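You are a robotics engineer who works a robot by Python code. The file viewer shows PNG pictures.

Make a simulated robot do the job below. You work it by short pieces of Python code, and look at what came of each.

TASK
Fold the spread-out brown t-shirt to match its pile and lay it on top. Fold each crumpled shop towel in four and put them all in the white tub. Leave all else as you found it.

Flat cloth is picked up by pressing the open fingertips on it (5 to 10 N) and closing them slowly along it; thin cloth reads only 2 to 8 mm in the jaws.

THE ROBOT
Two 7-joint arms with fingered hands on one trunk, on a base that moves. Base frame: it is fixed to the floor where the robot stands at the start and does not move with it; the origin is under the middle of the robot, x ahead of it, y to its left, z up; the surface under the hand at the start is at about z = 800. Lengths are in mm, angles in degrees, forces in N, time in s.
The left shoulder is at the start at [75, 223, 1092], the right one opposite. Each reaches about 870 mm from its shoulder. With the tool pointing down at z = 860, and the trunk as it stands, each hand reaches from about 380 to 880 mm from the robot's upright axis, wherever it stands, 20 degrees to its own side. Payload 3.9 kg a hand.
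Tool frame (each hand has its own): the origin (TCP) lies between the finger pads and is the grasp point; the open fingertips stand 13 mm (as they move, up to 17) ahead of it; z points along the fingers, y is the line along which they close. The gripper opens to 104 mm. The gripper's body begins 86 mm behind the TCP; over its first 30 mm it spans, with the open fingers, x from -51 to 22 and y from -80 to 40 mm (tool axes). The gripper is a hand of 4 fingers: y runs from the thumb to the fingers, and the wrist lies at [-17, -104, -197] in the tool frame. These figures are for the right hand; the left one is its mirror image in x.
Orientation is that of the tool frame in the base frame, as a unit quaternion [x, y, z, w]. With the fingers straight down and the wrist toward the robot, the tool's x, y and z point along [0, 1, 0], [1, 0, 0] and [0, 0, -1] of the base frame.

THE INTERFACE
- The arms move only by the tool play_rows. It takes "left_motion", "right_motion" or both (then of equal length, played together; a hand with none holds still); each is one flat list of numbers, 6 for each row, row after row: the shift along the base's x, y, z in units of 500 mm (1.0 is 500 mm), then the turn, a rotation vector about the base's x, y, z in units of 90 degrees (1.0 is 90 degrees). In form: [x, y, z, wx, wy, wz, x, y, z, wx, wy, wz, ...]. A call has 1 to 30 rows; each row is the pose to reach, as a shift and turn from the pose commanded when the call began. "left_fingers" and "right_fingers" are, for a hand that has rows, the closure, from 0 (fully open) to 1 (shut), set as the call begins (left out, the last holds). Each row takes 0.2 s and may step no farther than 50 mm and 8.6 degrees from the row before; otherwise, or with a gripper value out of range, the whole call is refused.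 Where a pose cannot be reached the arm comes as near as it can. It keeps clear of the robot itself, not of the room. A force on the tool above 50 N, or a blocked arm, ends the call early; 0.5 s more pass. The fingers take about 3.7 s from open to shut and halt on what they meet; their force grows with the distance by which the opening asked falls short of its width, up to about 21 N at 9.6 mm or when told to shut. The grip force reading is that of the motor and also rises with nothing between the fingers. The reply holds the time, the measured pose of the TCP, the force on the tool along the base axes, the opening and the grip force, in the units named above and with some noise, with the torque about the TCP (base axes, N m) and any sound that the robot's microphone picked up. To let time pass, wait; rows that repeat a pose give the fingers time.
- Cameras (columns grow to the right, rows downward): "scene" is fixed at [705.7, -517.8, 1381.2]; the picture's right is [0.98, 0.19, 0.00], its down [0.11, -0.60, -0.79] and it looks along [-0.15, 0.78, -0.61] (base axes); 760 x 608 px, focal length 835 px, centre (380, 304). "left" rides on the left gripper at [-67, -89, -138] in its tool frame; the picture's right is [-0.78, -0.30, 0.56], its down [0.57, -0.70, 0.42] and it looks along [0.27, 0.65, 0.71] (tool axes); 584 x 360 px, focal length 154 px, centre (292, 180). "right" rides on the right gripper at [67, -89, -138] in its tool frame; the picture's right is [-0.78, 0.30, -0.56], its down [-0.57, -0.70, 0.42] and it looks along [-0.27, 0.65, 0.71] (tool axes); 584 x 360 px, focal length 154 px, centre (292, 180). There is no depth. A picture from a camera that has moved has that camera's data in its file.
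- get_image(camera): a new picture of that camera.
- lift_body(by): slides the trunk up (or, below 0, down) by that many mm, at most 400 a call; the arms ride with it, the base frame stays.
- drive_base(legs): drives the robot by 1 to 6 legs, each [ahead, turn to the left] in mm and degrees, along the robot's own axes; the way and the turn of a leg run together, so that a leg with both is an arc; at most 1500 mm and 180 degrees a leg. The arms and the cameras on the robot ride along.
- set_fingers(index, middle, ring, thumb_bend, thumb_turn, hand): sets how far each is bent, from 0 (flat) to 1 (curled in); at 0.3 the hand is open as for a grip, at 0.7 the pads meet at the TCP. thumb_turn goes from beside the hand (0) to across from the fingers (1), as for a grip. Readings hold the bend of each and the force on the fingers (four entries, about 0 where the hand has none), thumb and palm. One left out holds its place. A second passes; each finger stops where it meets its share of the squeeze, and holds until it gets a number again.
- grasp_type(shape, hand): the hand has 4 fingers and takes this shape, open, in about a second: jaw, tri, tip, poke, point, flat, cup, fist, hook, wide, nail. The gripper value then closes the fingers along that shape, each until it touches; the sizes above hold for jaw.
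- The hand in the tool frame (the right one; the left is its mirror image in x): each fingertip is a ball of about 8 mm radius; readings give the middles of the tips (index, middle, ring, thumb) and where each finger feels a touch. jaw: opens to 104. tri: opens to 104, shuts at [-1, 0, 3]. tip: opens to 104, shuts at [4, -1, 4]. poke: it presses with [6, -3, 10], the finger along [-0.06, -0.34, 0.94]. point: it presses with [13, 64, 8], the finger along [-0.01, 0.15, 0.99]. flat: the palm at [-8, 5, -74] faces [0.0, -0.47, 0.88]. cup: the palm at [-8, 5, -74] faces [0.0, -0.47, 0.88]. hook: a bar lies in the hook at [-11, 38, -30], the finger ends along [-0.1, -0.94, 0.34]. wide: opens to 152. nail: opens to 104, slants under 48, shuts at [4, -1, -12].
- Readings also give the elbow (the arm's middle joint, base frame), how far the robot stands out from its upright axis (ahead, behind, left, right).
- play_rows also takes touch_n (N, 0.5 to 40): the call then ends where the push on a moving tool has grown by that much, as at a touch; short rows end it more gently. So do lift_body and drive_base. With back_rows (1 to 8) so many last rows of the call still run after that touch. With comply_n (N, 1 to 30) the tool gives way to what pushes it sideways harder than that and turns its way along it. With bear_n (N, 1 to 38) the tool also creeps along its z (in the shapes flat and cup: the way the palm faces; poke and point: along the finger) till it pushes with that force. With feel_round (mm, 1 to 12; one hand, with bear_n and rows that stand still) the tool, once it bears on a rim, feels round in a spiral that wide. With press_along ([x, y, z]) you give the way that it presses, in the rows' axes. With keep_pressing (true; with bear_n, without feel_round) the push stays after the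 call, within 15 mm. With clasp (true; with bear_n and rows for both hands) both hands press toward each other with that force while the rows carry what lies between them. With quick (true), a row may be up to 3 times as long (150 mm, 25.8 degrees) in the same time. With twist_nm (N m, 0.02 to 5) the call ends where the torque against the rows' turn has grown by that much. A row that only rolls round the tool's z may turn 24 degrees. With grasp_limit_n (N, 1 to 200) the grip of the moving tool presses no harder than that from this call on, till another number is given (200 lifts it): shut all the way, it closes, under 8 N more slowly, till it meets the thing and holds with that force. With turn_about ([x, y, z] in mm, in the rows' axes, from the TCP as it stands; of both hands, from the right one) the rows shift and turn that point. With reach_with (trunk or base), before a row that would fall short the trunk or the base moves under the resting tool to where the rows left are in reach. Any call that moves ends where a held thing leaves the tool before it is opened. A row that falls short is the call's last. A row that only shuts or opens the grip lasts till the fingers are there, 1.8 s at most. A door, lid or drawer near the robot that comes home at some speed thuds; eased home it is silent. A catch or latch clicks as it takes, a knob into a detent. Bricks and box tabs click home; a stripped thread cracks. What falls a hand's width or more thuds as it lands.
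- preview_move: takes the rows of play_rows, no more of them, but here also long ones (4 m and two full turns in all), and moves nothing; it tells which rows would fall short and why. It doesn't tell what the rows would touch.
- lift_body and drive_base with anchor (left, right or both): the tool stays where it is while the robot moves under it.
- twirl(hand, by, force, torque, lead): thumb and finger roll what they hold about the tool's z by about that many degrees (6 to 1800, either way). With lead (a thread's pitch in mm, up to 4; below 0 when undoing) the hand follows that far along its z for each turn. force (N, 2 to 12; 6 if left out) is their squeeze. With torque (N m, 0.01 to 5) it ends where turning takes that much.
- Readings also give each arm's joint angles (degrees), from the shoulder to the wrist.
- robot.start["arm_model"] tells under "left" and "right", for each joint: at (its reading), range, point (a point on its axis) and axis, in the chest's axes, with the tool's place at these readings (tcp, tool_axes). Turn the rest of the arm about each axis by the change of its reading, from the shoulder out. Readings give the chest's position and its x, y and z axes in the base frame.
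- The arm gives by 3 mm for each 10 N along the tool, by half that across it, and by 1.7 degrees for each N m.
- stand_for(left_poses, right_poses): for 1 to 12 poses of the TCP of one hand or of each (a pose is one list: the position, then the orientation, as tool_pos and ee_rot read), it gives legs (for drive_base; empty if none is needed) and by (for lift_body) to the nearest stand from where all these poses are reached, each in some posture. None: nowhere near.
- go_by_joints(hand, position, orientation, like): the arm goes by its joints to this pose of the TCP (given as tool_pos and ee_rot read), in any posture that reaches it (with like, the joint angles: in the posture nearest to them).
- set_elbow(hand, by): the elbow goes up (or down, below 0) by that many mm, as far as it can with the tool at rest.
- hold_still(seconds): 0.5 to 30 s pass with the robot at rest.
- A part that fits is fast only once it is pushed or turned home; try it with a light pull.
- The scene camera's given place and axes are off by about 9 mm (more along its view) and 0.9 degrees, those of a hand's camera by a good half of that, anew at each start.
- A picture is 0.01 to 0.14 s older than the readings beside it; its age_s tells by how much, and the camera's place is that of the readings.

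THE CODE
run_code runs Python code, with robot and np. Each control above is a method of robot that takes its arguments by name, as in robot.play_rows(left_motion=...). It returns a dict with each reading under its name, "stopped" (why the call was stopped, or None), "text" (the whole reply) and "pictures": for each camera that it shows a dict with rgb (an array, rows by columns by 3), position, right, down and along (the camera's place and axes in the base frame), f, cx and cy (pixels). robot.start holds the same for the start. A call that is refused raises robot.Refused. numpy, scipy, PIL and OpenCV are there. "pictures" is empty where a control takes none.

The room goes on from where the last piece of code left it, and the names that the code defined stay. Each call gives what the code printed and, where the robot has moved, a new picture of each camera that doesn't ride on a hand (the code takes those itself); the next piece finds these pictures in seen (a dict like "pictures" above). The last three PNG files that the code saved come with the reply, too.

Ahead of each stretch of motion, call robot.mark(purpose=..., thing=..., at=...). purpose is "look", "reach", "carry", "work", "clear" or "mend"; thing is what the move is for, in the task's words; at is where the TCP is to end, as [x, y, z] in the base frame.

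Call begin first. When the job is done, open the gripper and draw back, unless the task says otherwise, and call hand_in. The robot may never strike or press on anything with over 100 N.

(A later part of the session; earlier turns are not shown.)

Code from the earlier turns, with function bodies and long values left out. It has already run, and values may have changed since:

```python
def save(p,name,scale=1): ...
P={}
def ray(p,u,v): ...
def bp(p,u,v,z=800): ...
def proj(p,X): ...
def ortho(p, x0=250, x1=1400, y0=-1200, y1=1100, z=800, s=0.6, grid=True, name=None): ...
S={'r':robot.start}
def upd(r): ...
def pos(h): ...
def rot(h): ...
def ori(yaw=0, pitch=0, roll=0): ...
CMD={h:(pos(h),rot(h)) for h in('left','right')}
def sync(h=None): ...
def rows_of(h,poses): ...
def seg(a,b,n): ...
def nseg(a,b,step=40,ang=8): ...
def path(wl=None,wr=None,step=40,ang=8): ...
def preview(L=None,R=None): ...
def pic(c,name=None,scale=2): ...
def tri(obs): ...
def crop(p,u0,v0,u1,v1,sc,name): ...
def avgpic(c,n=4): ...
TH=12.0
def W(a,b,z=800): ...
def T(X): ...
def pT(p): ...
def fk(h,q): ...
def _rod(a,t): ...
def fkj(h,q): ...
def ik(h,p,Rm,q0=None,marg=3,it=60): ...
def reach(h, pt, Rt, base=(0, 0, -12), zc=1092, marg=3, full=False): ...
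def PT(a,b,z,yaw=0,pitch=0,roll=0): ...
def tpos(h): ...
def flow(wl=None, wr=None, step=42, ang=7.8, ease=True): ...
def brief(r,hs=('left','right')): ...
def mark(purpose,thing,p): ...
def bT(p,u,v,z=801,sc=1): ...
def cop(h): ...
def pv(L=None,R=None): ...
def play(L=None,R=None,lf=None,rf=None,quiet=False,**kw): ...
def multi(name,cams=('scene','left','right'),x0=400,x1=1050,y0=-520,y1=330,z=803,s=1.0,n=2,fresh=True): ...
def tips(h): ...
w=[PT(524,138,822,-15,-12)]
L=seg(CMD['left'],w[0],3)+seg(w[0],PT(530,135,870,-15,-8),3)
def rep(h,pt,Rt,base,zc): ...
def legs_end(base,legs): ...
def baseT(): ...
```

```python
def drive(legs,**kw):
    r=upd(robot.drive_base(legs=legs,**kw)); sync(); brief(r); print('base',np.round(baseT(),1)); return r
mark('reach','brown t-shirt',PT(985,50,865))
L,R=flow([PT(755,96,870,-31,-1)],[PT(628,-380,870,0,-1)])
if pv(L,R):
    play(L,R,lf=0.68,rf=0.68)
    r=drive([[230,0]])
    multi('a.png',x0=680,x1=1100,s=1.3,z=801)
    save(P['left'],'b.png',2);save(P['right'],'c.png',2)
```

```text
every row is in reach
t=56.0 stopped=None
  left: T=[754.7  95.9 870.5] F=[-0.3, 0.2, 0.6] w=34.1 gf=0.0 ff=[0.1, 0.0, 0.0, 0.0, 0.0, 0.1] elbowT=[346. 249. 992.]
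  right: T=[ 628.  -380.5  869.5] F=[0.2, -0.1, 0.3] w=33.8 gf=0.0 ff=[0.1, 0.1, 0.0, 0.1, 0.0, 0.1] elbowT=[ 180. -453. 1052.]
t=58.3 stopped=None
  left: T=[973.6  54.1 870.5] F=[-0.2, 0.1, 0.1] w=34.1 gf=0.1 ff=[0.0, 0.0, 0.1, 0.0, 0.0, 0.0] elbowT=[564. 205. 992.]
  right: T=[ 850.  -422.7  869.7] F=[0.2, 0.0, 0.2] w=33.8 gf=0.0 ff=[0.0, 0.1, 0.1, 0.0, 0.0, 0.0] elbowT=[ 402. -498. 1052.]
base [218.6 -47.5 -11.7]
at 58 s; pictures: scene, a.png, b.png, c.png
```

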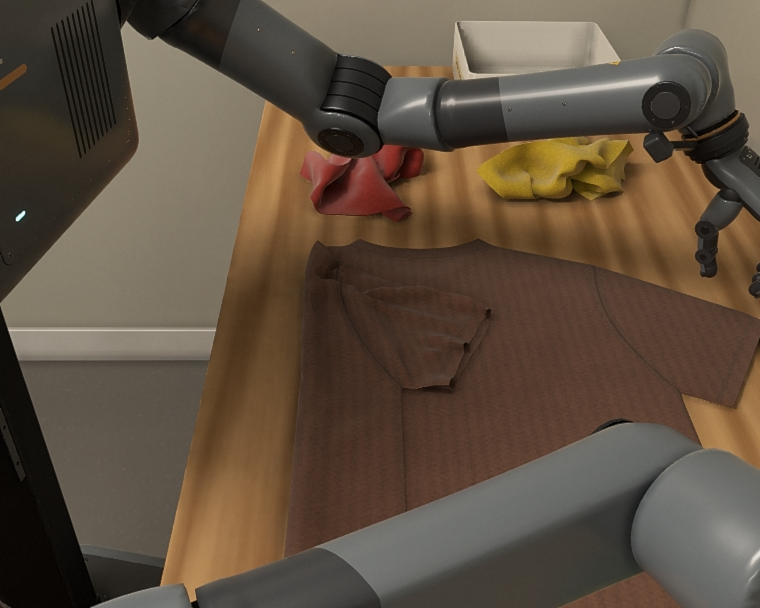

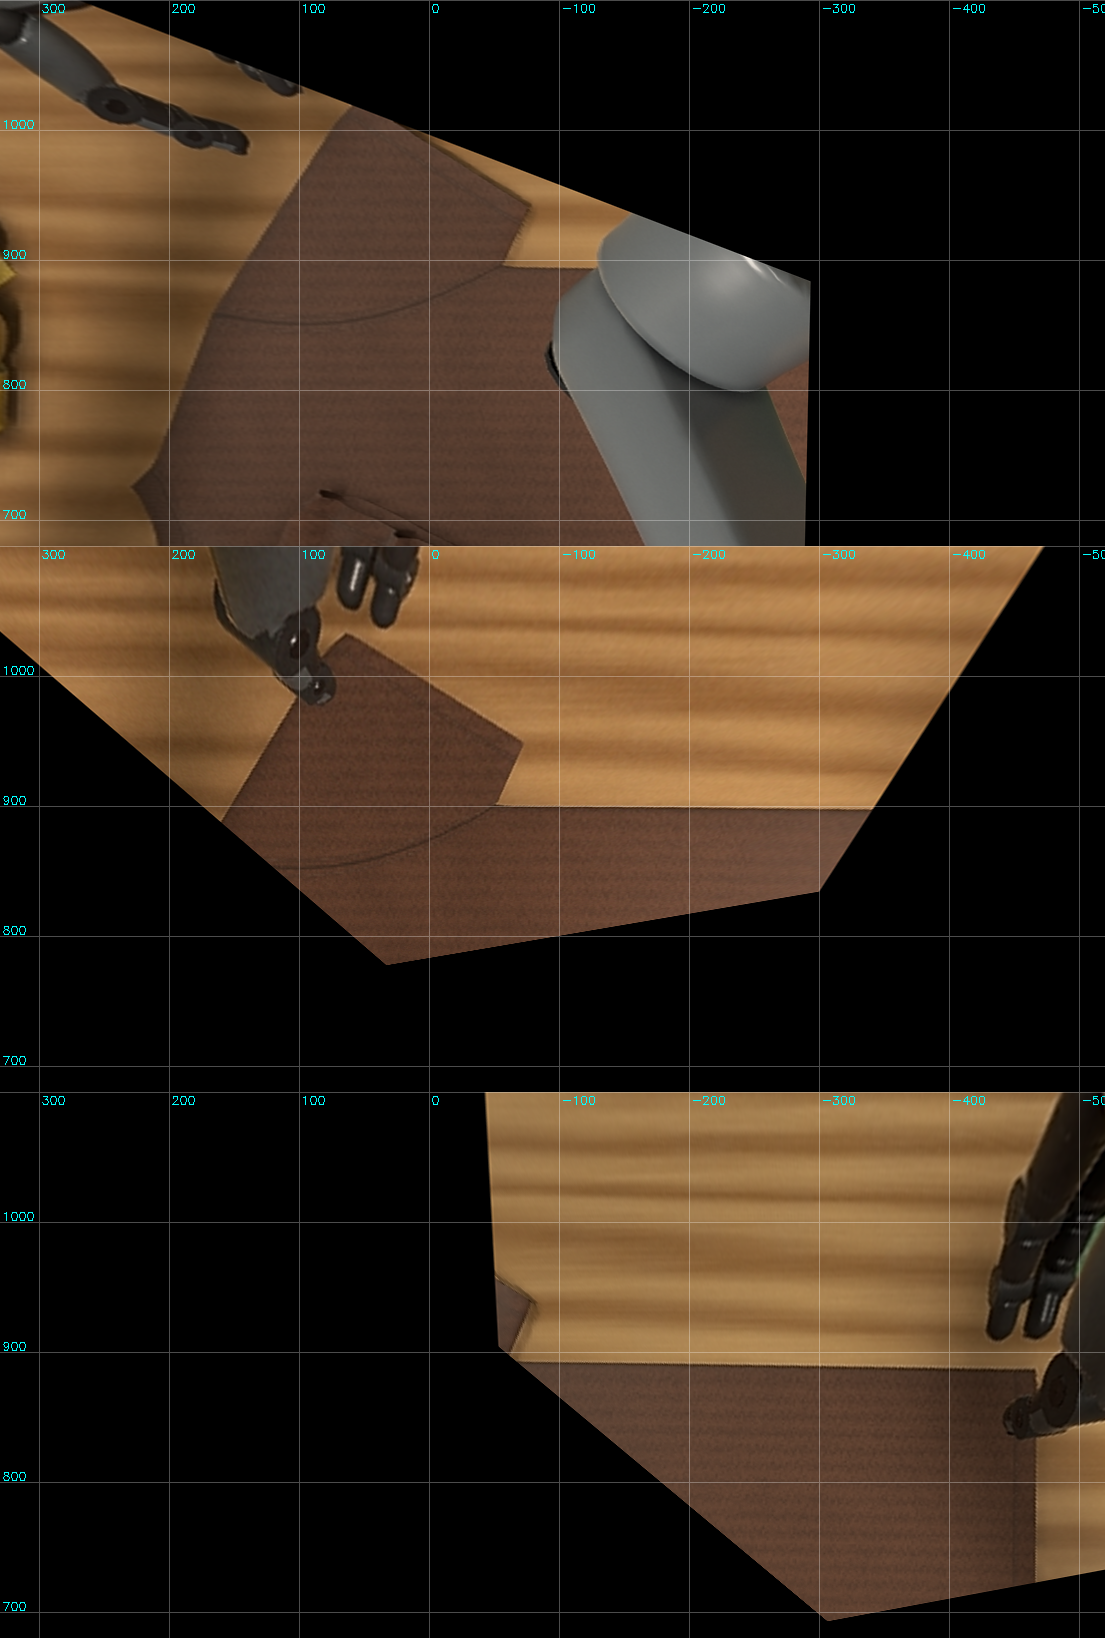

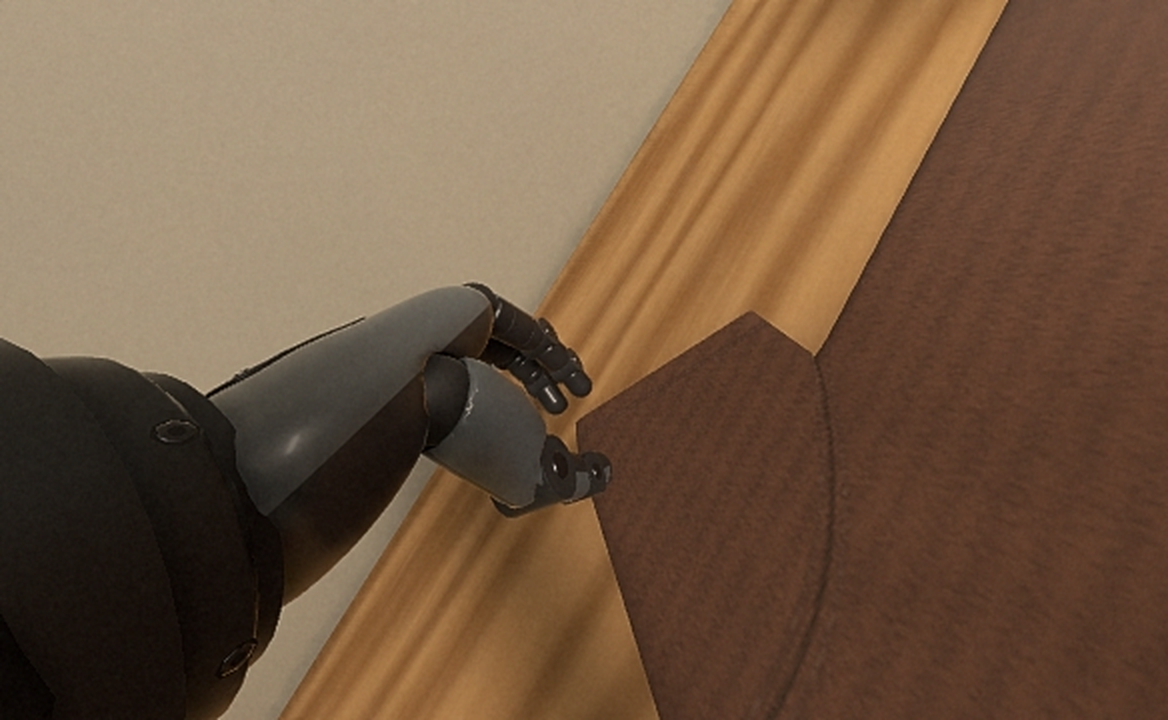

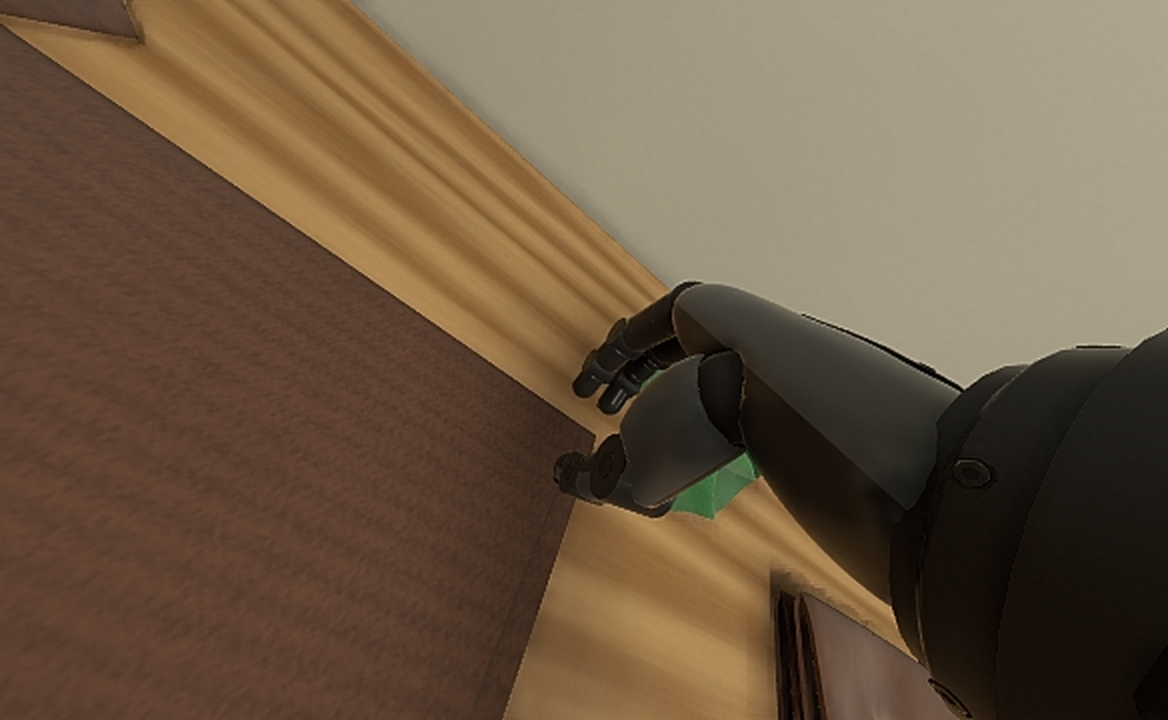

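```python
def shift(p,da=0,db=0,dz=0): return (np.asarray(p[0])+W(da,db,dz),p[1])
def along(p,d):
    y=p[1].apply([0,1,0]); y[2]=0; y/=np.linalg.norm(y); return (np.asarray(p[0])+y*d,p[1])
def pinch(hs,slide=None,n=6,force=7,settle=4,**kw):
    # press, then shut; slide[h]: shift along the closing line while shutting
    slide=slide or {}
    Q={h:([CMD[h]]*settle if h in hs else None) for h in('left','right')}
    r=play(Q['left'],Q['right'],bear_n=force); print({h:cop(h) for h in hs})
    Q={h:(seg(CMD[h],along(CMD[h],slide.get(h,0)),n)+[along(CMD[h],slide.get(h,0))]*2 if h in hs else None) for h in('left','right')}
    r=play(Q['left'],Q['right'],lf=1,rf=1,bear_n=force,**kw); print({h:cop(h) for h in hs})
    return r
gl=PT(987,39,816,-31,-1.5); gr=PT(861,-436,813,0,-0.5)
mark('reach','brown t-shirt',gl)
L,R=flow([gl],[gr],step=22)
if pv(L,R):
    play(L,R)
    mark('work','brown t-shirt',PT(600,50,830))
    pinch(('left','right'),slide={'left':-15,'right':-15})
    L,R=flow([shift(CMD['left'],-12,0,35)],[shift(CMD['right'],-8,0,25)],step=14); play(L,R)
    save(avgpic('left',2),'b.png',2);save(avgpic('right',2),'c.png',2)
```

```text
every row is in reach
t=59.6 stopped=None
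  left: T=[987.4  39.  816. ] F=[-0.2, 0.3, 0.3] w=34.1 gf=0.0 ff=[0.1, 0.0, 0.0, 0.0, 0.0, 0.0] elbowT=[569. 186. 993.]
  right: T=[ 861.6 -435.8  812.2] F=[0.1, 0.1, 0.4] w=33.8 gf=0.1 ff=[0.0, 0.0, 0.0, 0.0, 0.0, 0.0] elbowT=[ 409. -481. 1034.]
t=60.9 stopped=None
  left: T=[987.5  38.4 811.6] F=[0.8, 0.4, 6.8] w=33.7 gf=0.0 ff=[0.1, 0.0, 0.1, 0.0, 0.0, 0.0] elbowT=[569. 184. 993.]
  right: T=[ 861.1 -436.   809.3] F=[0.7, -0.3, 6.0] w=33.9 gf=0.1 ff=[0.0, 0.0, 0.1, 0.1, 0.1, 0.0] elbowT=[ 410. -481. 1033.]
{'left': array([ 1., 26.]), 'right': array([ -4., -21.])}
t=63.0 stopped=None
  left: T=[974.2  45.8 811.8] F=[0.3, -1.1, 8.3] w=0.0 gf=21.6 ff=[0.0, 0.0, 0.0, 0.0, 0.0, 0.1] elbowT=[558. 194. 982.]
  right: T=[ 846.9 -435.6  810.2] F=[1.3, 1.1, 6.6] w=0.0 gf=21.0 ff=[0.0, 0.0, 0.0, 0.1, 0.1, 0.0] elbowT=[ 396. -489. 1030.]
{'left': array([3., 6.]), 'right': array([ 0., -8.])}
t=64.4 stopped=None
  left: T=[962.1  47.3 841.3] F=[-0.4, 0.0, -0.1] w=0.0 gf=20.8 ff=[0.0, 0.0, 0.0, 0.0, 0.0, 0.1] elbowT=[553. 205. 979.]
  right: T=[ 838.4 -436.3  830. ] F=[0.7, -0.1, 0.1] w=0.0 gf=21.0 ff=[0.0, 0.0, 0.1, 0.0, 0.1, 0.0] elbowT=[ 387. -498. 1037.]
at 65 s; pictures: scene, b.png, c.png
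```

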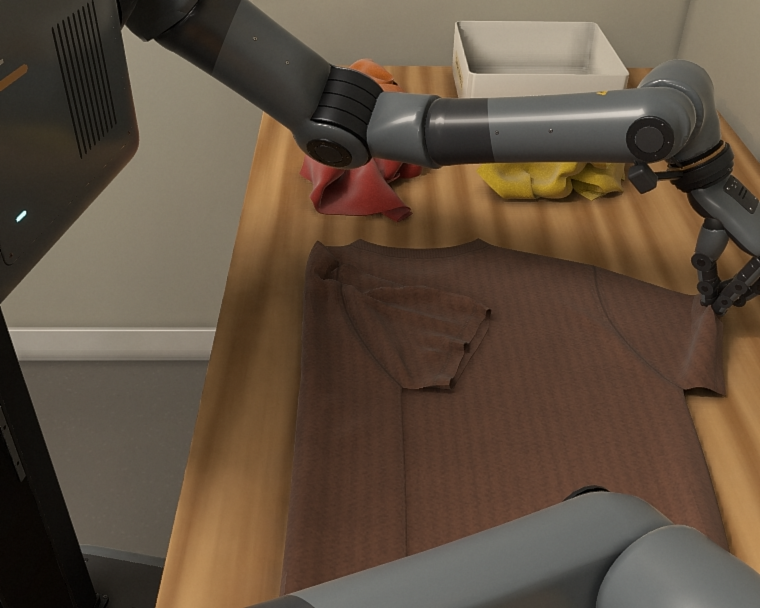

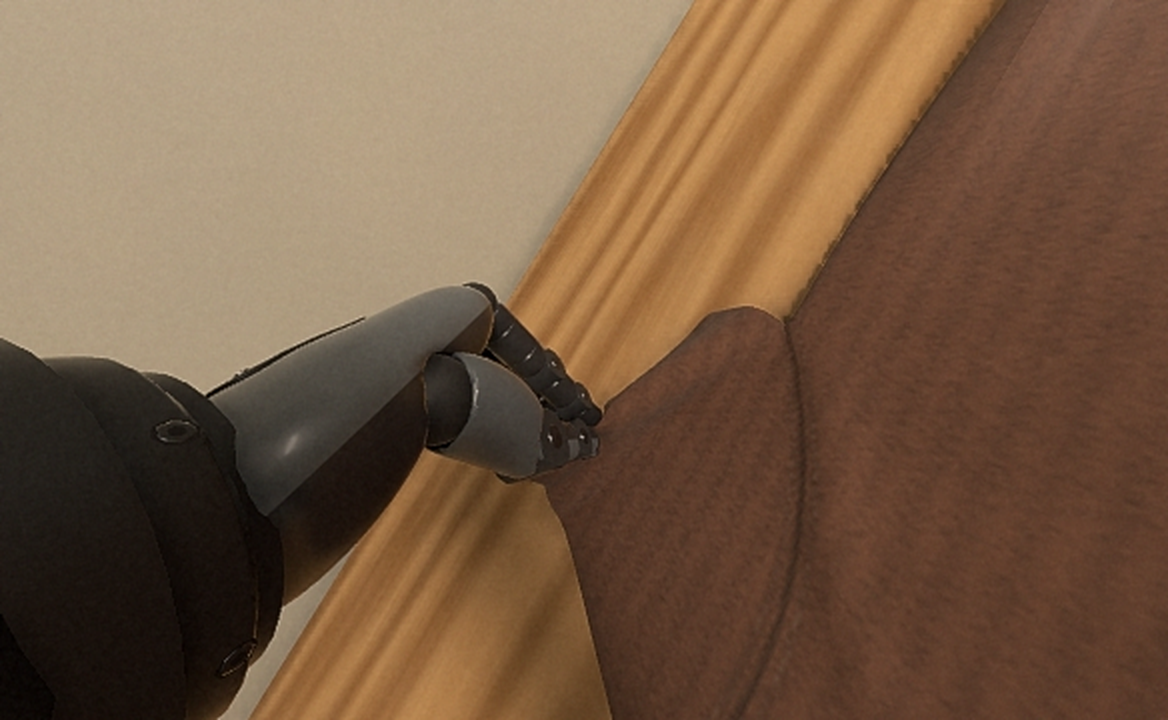

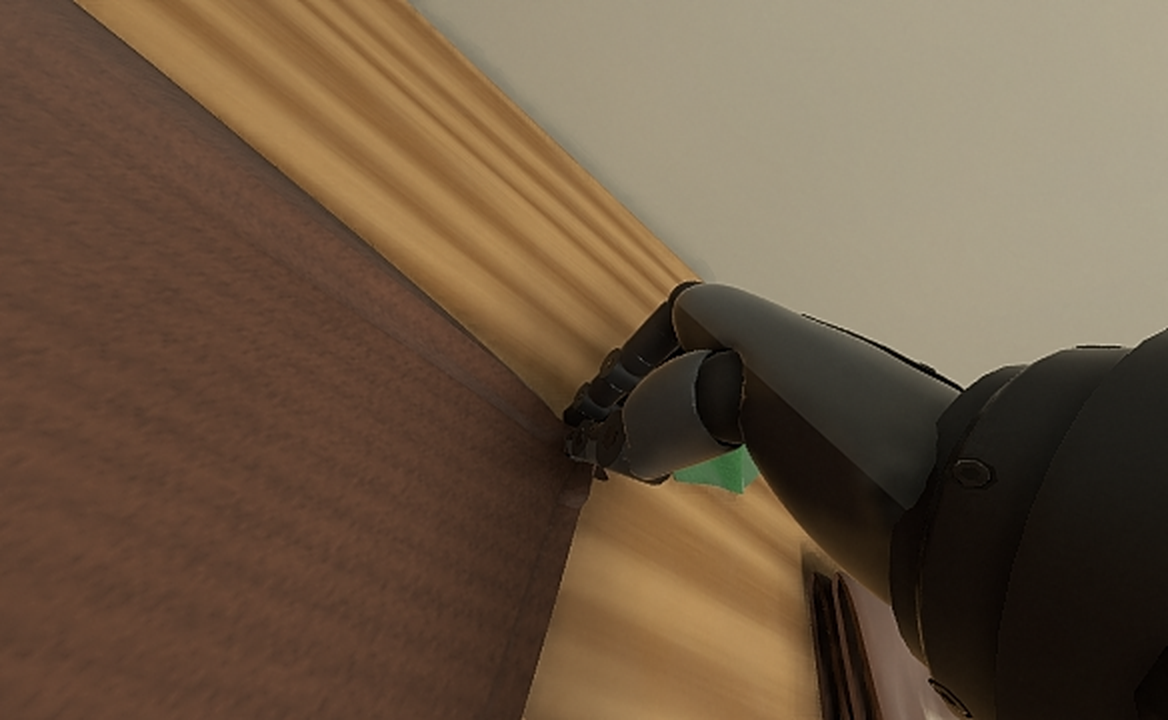

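```python
wl=[PT(890,50,915,-24,4),PT(791,55,950,-5,12),PT(690,58,915,12,22),PT(615,58,835,22,30)]
wr=[PT(818,-436,860,0,6),PT(778,-437,872,0,16),PT(745,-437,858,0,28),PT(716,-437,828,0,38)]
L,R=flow(wl,wr,step=30,ang=6)
if pv(L,R):
    r=play(L,R)
    multi('a.png',x0=480,x1=900,s=1.3,z=806)
    save(P['left'],'b.png',2);save(P['right'],'c.png',2)
```

```text
every row is in reach
t=68.2 stopped=None
  left: T=[614.5  56.8 834.5] F=[0.2, 0.0, 0.5] w=0.0 gf=21.4 ff=[0.1, 0.1, 0.0, 0.1, 0.0, 0.1] elbowT=[221. 271. 928.]
  right: T=[ 715.9 -436.6  827.6] F=[-0.6, 0.4, 0.4] w=0.0 gf=20.8 ff=[0.0, 0.0, 0.1, 0.1, 0.0, 0.0] elbowT=[ 167. -436.  941.]
at 69 s; pictures: scene, a.png, b.png, c.png
```

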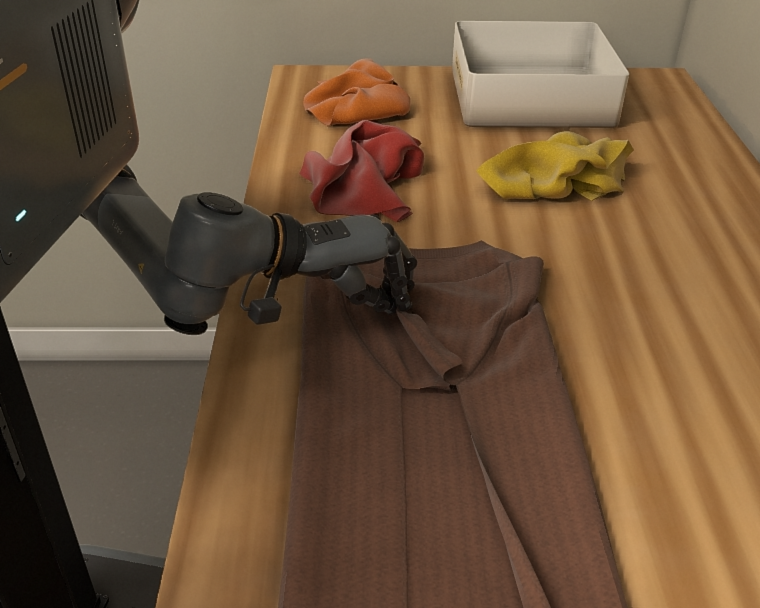

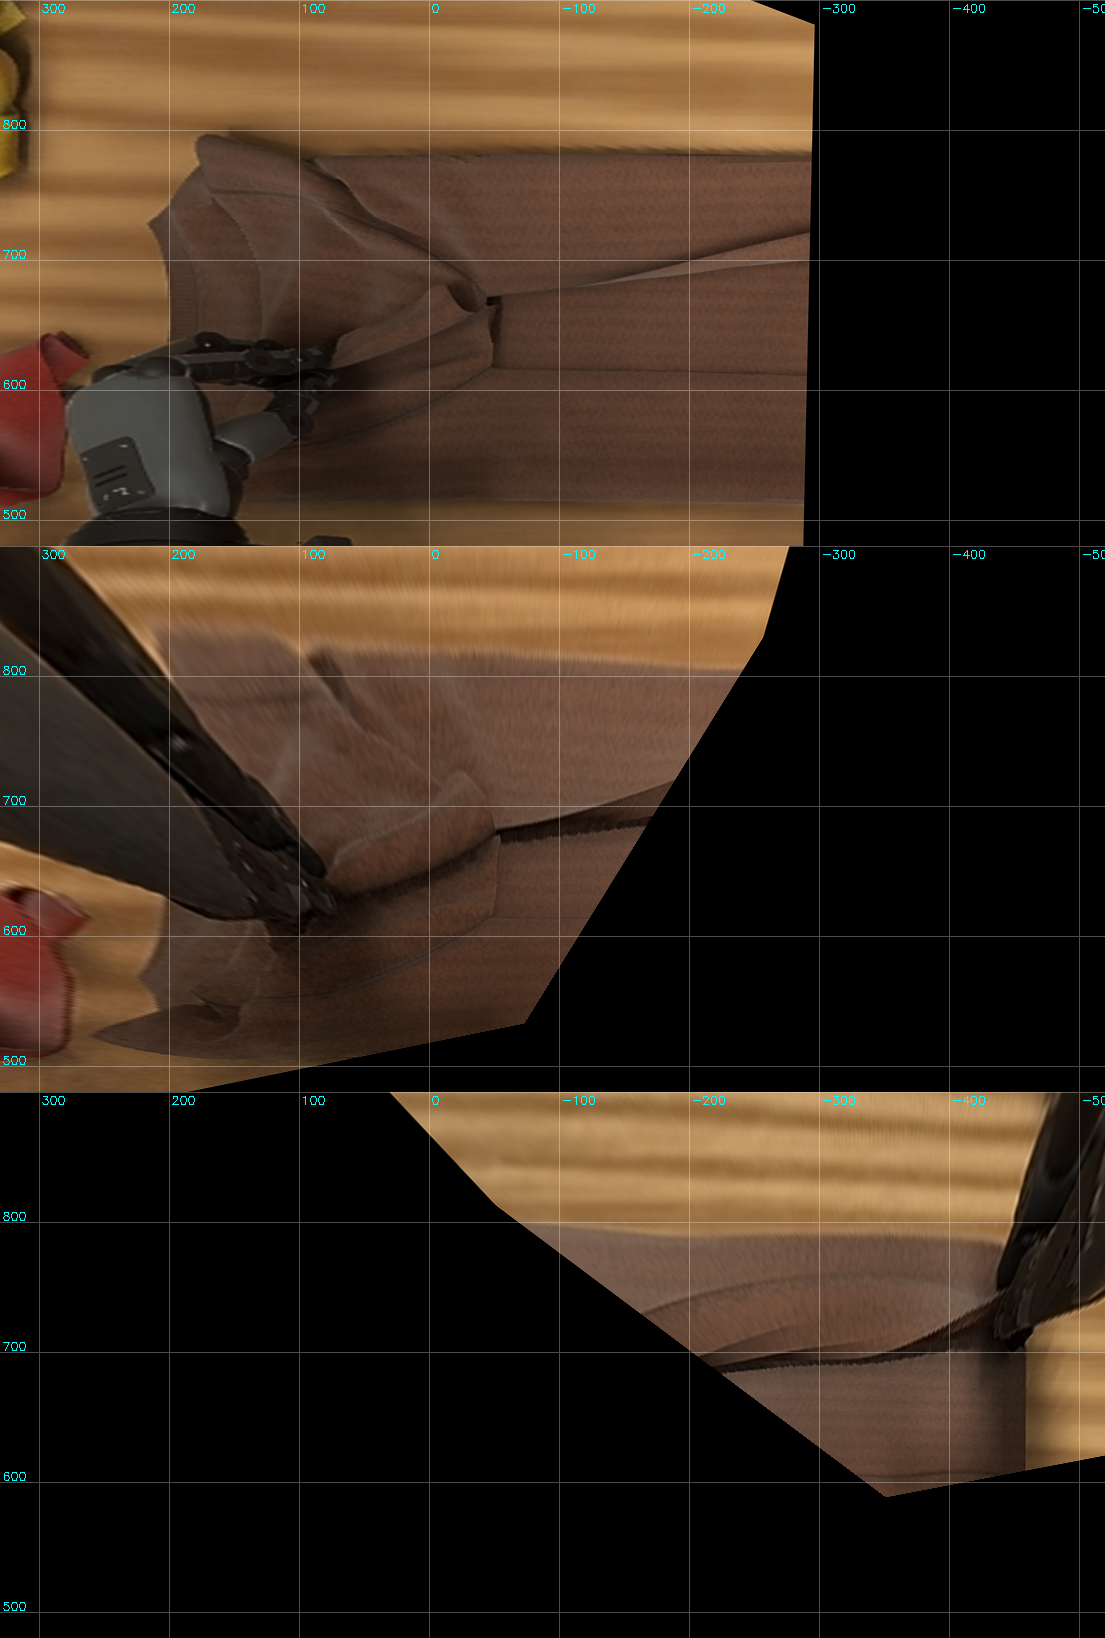

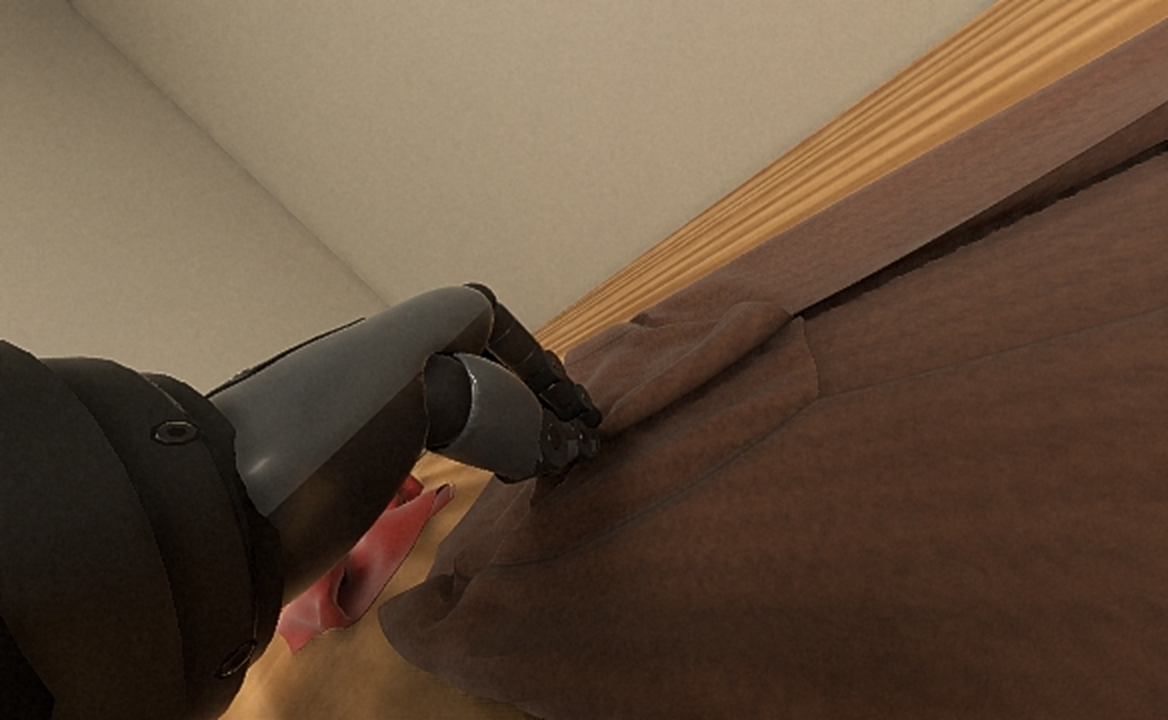

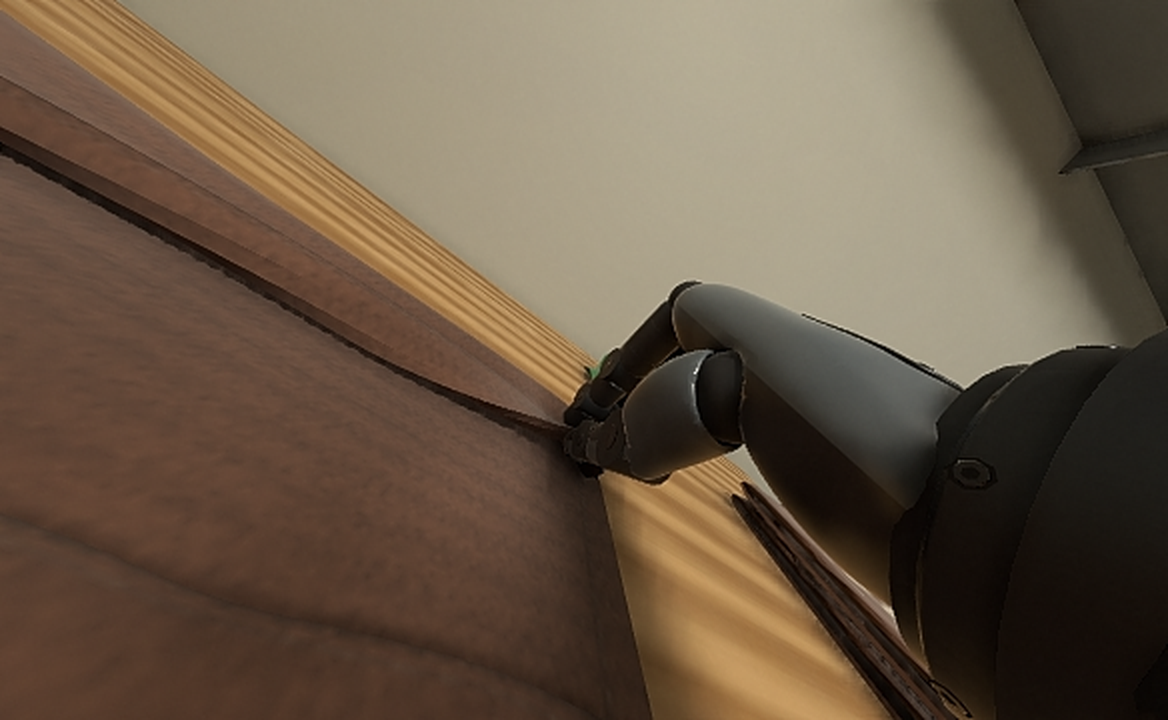

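```python
mark('clear','brown t-shirt',PT(590,40,845))
L=seg(CMD['left'],PT(609,47,840,25,30),2); R=seg(CMD['right'],PT(714,-437,829,0,38),2)
play(L,R,quiet=True)
L=seg(CMD['left'],PT(598,42,840,25,26),5); R=seg(CMD['right'],PT(700,-437,829,0,30),5)
r=play(L,R,lf=0.68,rf=0.68)
sc=avgpic('scene',3); crop(sc,280,200,640,608,2.6,'a.png')
save(avgpic('left',2),'b.png',2);save(avgpic('right',2),'c.png',2)
```

```text
t=71.4 stopped=None
  left: T=[597.8  41.3 839.9] F=[-0.2, 0.4, 0.4] w=33.9 gf=0.0 ff=[0.0, 0.1, 0.0, 0.1, 0.0, 0.1] elbowT=[213. 244. 921.]
  right: T=[ 699.5 -436.5  828.9] F=[-0.5, 0.1, 0.2] w=32.6 gf=0.0 ff=[0.0, 0.0, 0.1, 0.1, 0.1, 0.1] elbowT=[ 165. -475.  973.]
at 72 s; pictures: scene, a.png, b.png, c.png
```

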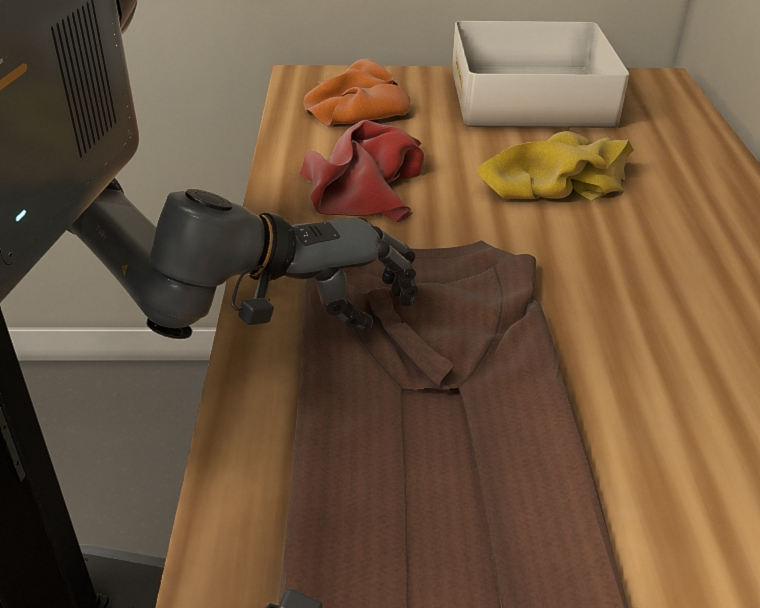

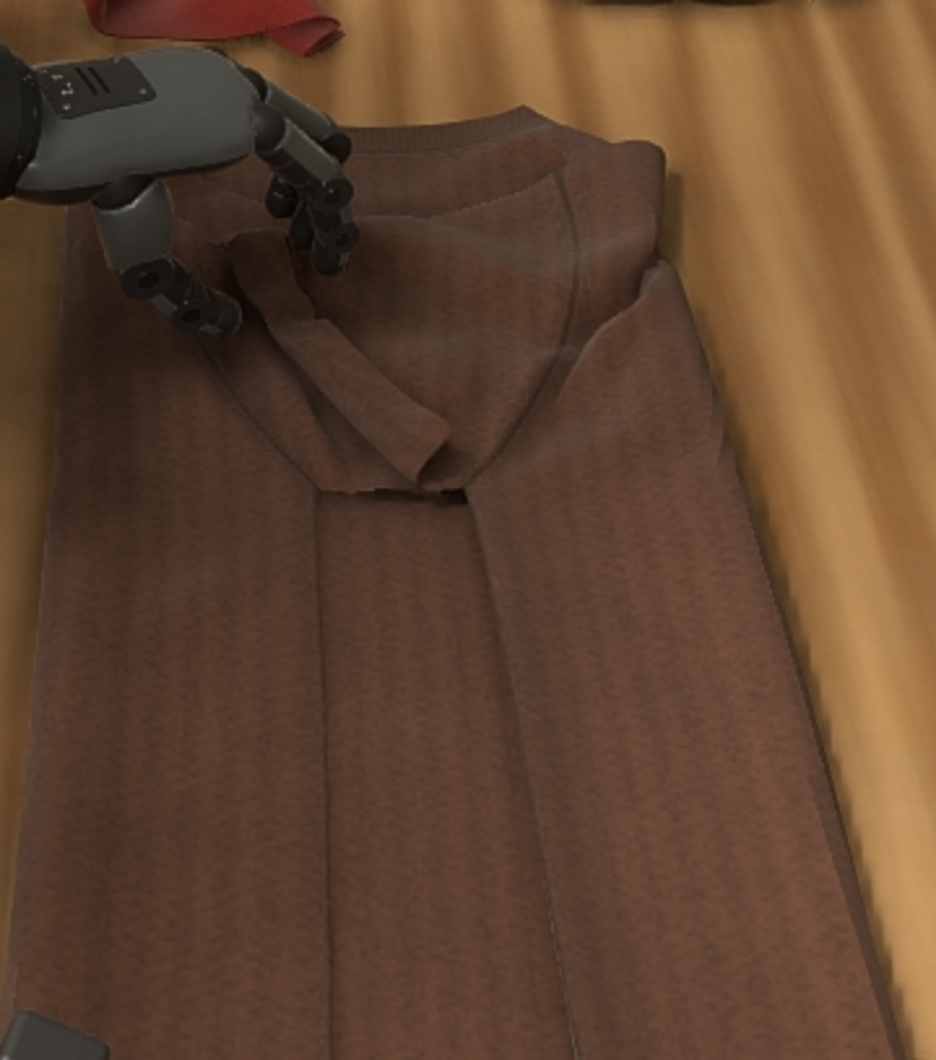

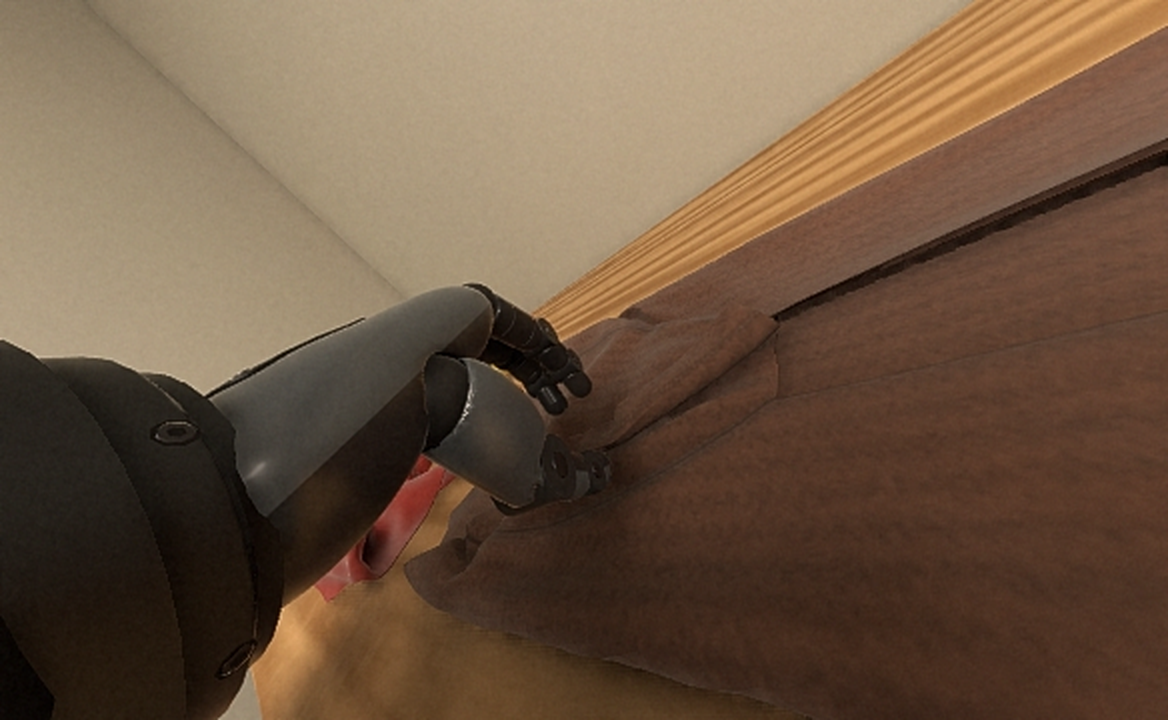

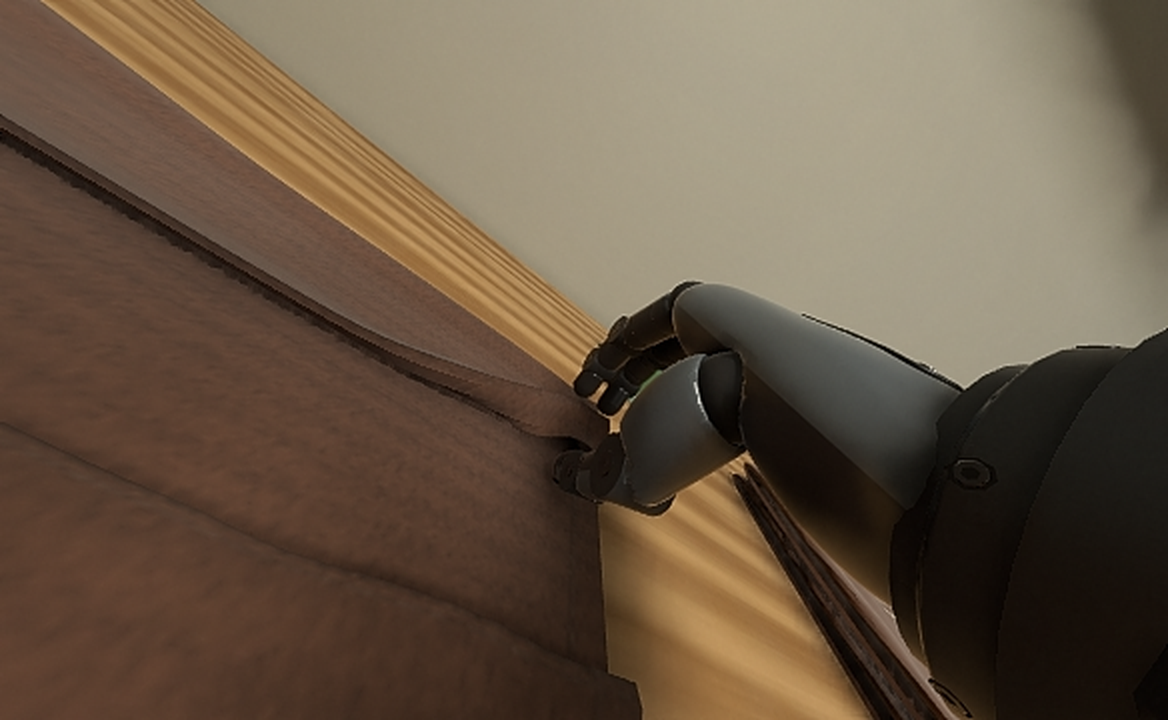

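```python
bt=baseT()
def okh(specs,zc=1172,xy=None,hs=range(-70,41,10),marg=6):
    xy=xy or bt[:2]
    return [hh for hh in hs if all(reach(h,p,o,(xy[0],xy[1],hh),zc,marg) for h,p,o in specs)]
for nm,aL,aR in(('Lfar/Rnear',748,558),('Lnear/Rfar',558,748)):
    print(nm)
    for b,z,pt in((185,815,0),(50,930,5),(-130,960,12),(-300,930,20),(-440,840,25)):
        print('  ',b,okh([('left',(aL,b,z),ori(-90,-pt)),('right',(aR,b,z),ori(90,pt))]))
```

```text
Lfar/Rnear
   185 [-20, -10, 0, 10, 20, 30]
   50 [-60, -50, -40, -30, -20, -10, 0, 10]
   -130 [-60, -50, -40, -30, -20]
   -300 [-70, -60, -50, -40, -30, -20, -10, 0]
   -440 [-50, -40]
Lnear/Rfar
   185 [-10, 0, 10, 20, 30, 40]
   50 [20, 30, 40]
   -130 [0, 10, 20, 30, 40]
   -300 [-30, -20, -10, 0, 10, 20]
   -440 []
at 72 s; pictures: none, as the robot has not moved
```

```python
wl=[PT(590,40,858,20,20),PT(620,50,900,5,8),PT(700,110,920,-40,0),PT(748,170,900,-80,0),PT(750,178,865,-90,-1)]
wr=[PT(696,-440,825,0,-6),PT(655,-440,825,5,-8),PT(610,-300,900,45,0),PT(565,80,900,85,0),PT(556,182,865,90,0)]
L,R=flow(wl,wr,step=45)
print(len(L))
pv(L[2::3]+[L[-1]],R[2::3]+[R[-1]])
```

```text
25
left hand would fall short: row 3, 4, 5, 6, 7, 8, 9 (row 3: the arm would meet the robot's body; short by 61.0 mm and 23.0 degrees; another posture of the arm reaches the last pose; with reach_with the robot looks for a place from which the rows are in reach)
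right hand would fall short: row 8 (row 8: the arm would meet the other arm; short by 82.0 mm and 6.0 degrees; another posture of the arm reaches the last pose; with reach_with the robot looks for a place from which the rows are in reach)
at 72 s; pictures: scene
```

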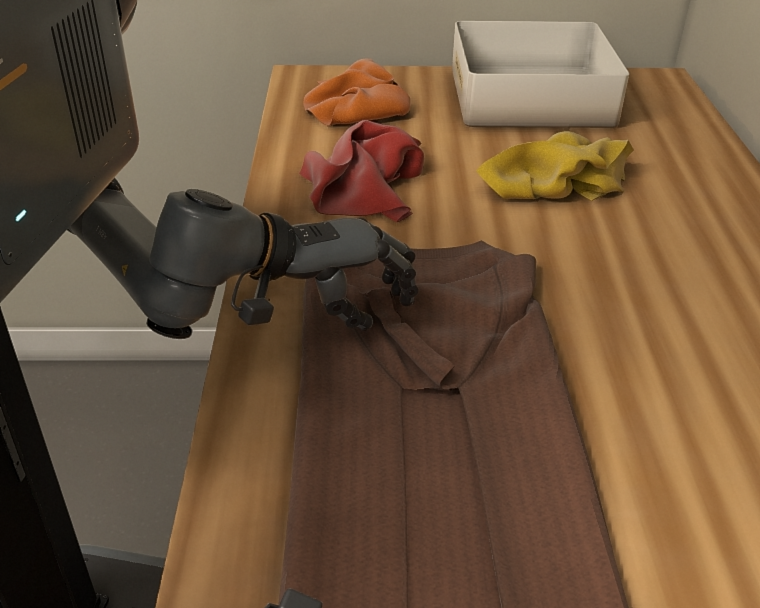

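```python
wl=[PT(606,44,858,25,24),PT(670,70,880,20,15),PT(755,120,890,-15,4),PT(760,172,890,-70,0),PT(750,178,865,-90,-1)]
L,R=flow(wl,wr,step=45)
print(len(L))
pv(L,R)
print(S['r']['left_joint angles'],S['r']['right_joint angles'])
```

```text
24
every row is in reach
[-29.4, 18.4, -51.0, 127.3, -71.9, -82.5, 81.9] [-13.7, 47.9, -17.9, 115.0, -0.6, -21.1, 43.3]
at 72 s; pictures: scene
```

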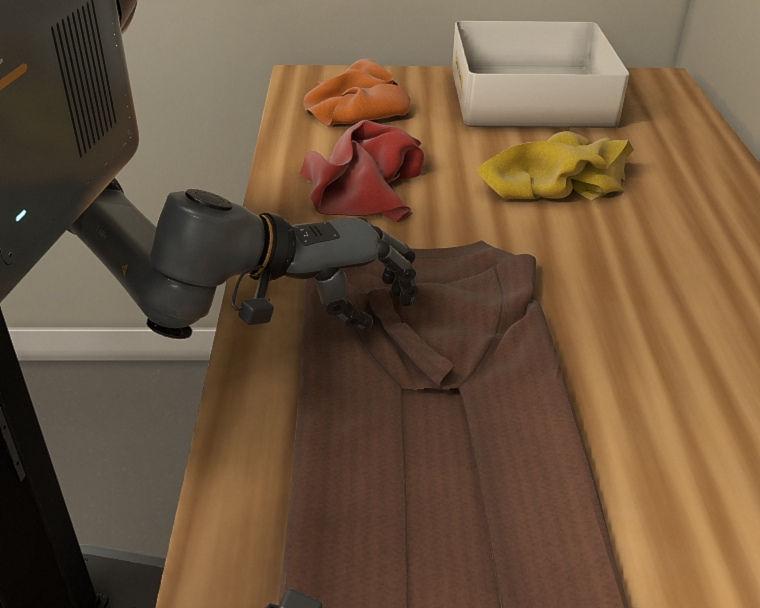

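```python
arc=[(185,815,0),(140,880,2),(50,930,5),(-50,955,8),(-130,960,12),(-220,950,15),(-300,930,20),(-380,890,22),(-440,840,25)]
Lp=wl+[PT(750,b,z,-90,-p) for b,z,p in arc]; Rp=wr+[PT(556,b,z,90,p) for b,z,p in arc]
pv(Lp,Rp)
```

```text
left hand would fall short: row 13, 14 (row 13: the arm is stretched; short by 23.0 mm and 1.0 degrees; no clear posture reaches the last pose from here; it does with the base 200.0 mm ahead and 0.0 to the left and the trunk moved by -150.0; with reach_with the robot looks for a place from which the rows are in reach)
at 72 s; pictures: scene
```

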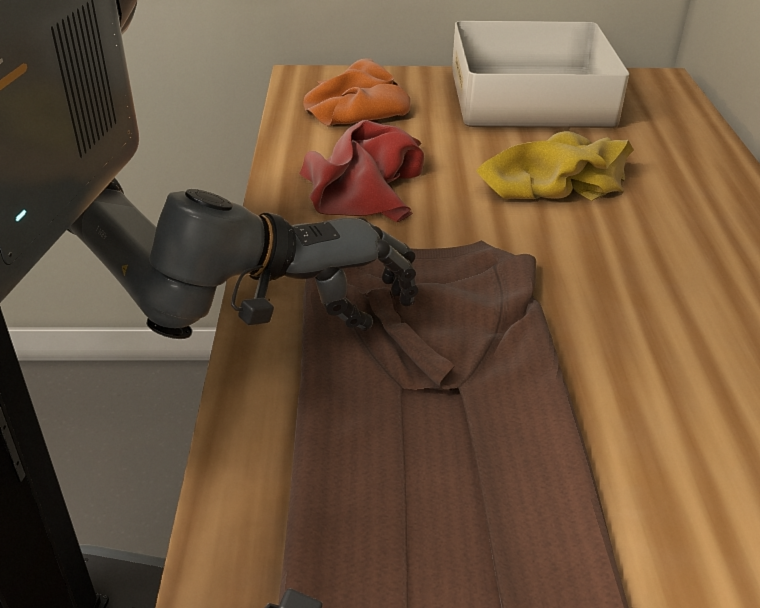

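```python
mark('reach','brown t-shirt',PT(556,182,815))
L,R=flow(wl,wr,step=45)
r=play(L,R,lf=0.6,rf=0.6)
multi('a.png',x0=480,x1=830,y0=-50,y1=320,s=1.6,z=806)
save(P['left'],'b.png',2);save(P['right'],'c.png',2)
```

```text
t=76.9 stopped=None
  left: T=[749.5 177.7 864.3] F=[-0.1, 0.1, -0.4] w=40.5 gf=0.0 ff=[0.0, 0.1, 0.1, 0.0, 0.0, 0.1] elbowT=[433. 343. 971.]
  right: T=[555.1 182.6 865.1] F=[1.0, -1.0, 2.1] w=39.2 gf=0.1 ff=[0.1, 0.1, 0.0, 0.1, 0.1, 0.0] elbowT=[ 501. -263. 1018.]
at 77 s; pictures: scene, a.png, b.png, c.png
```

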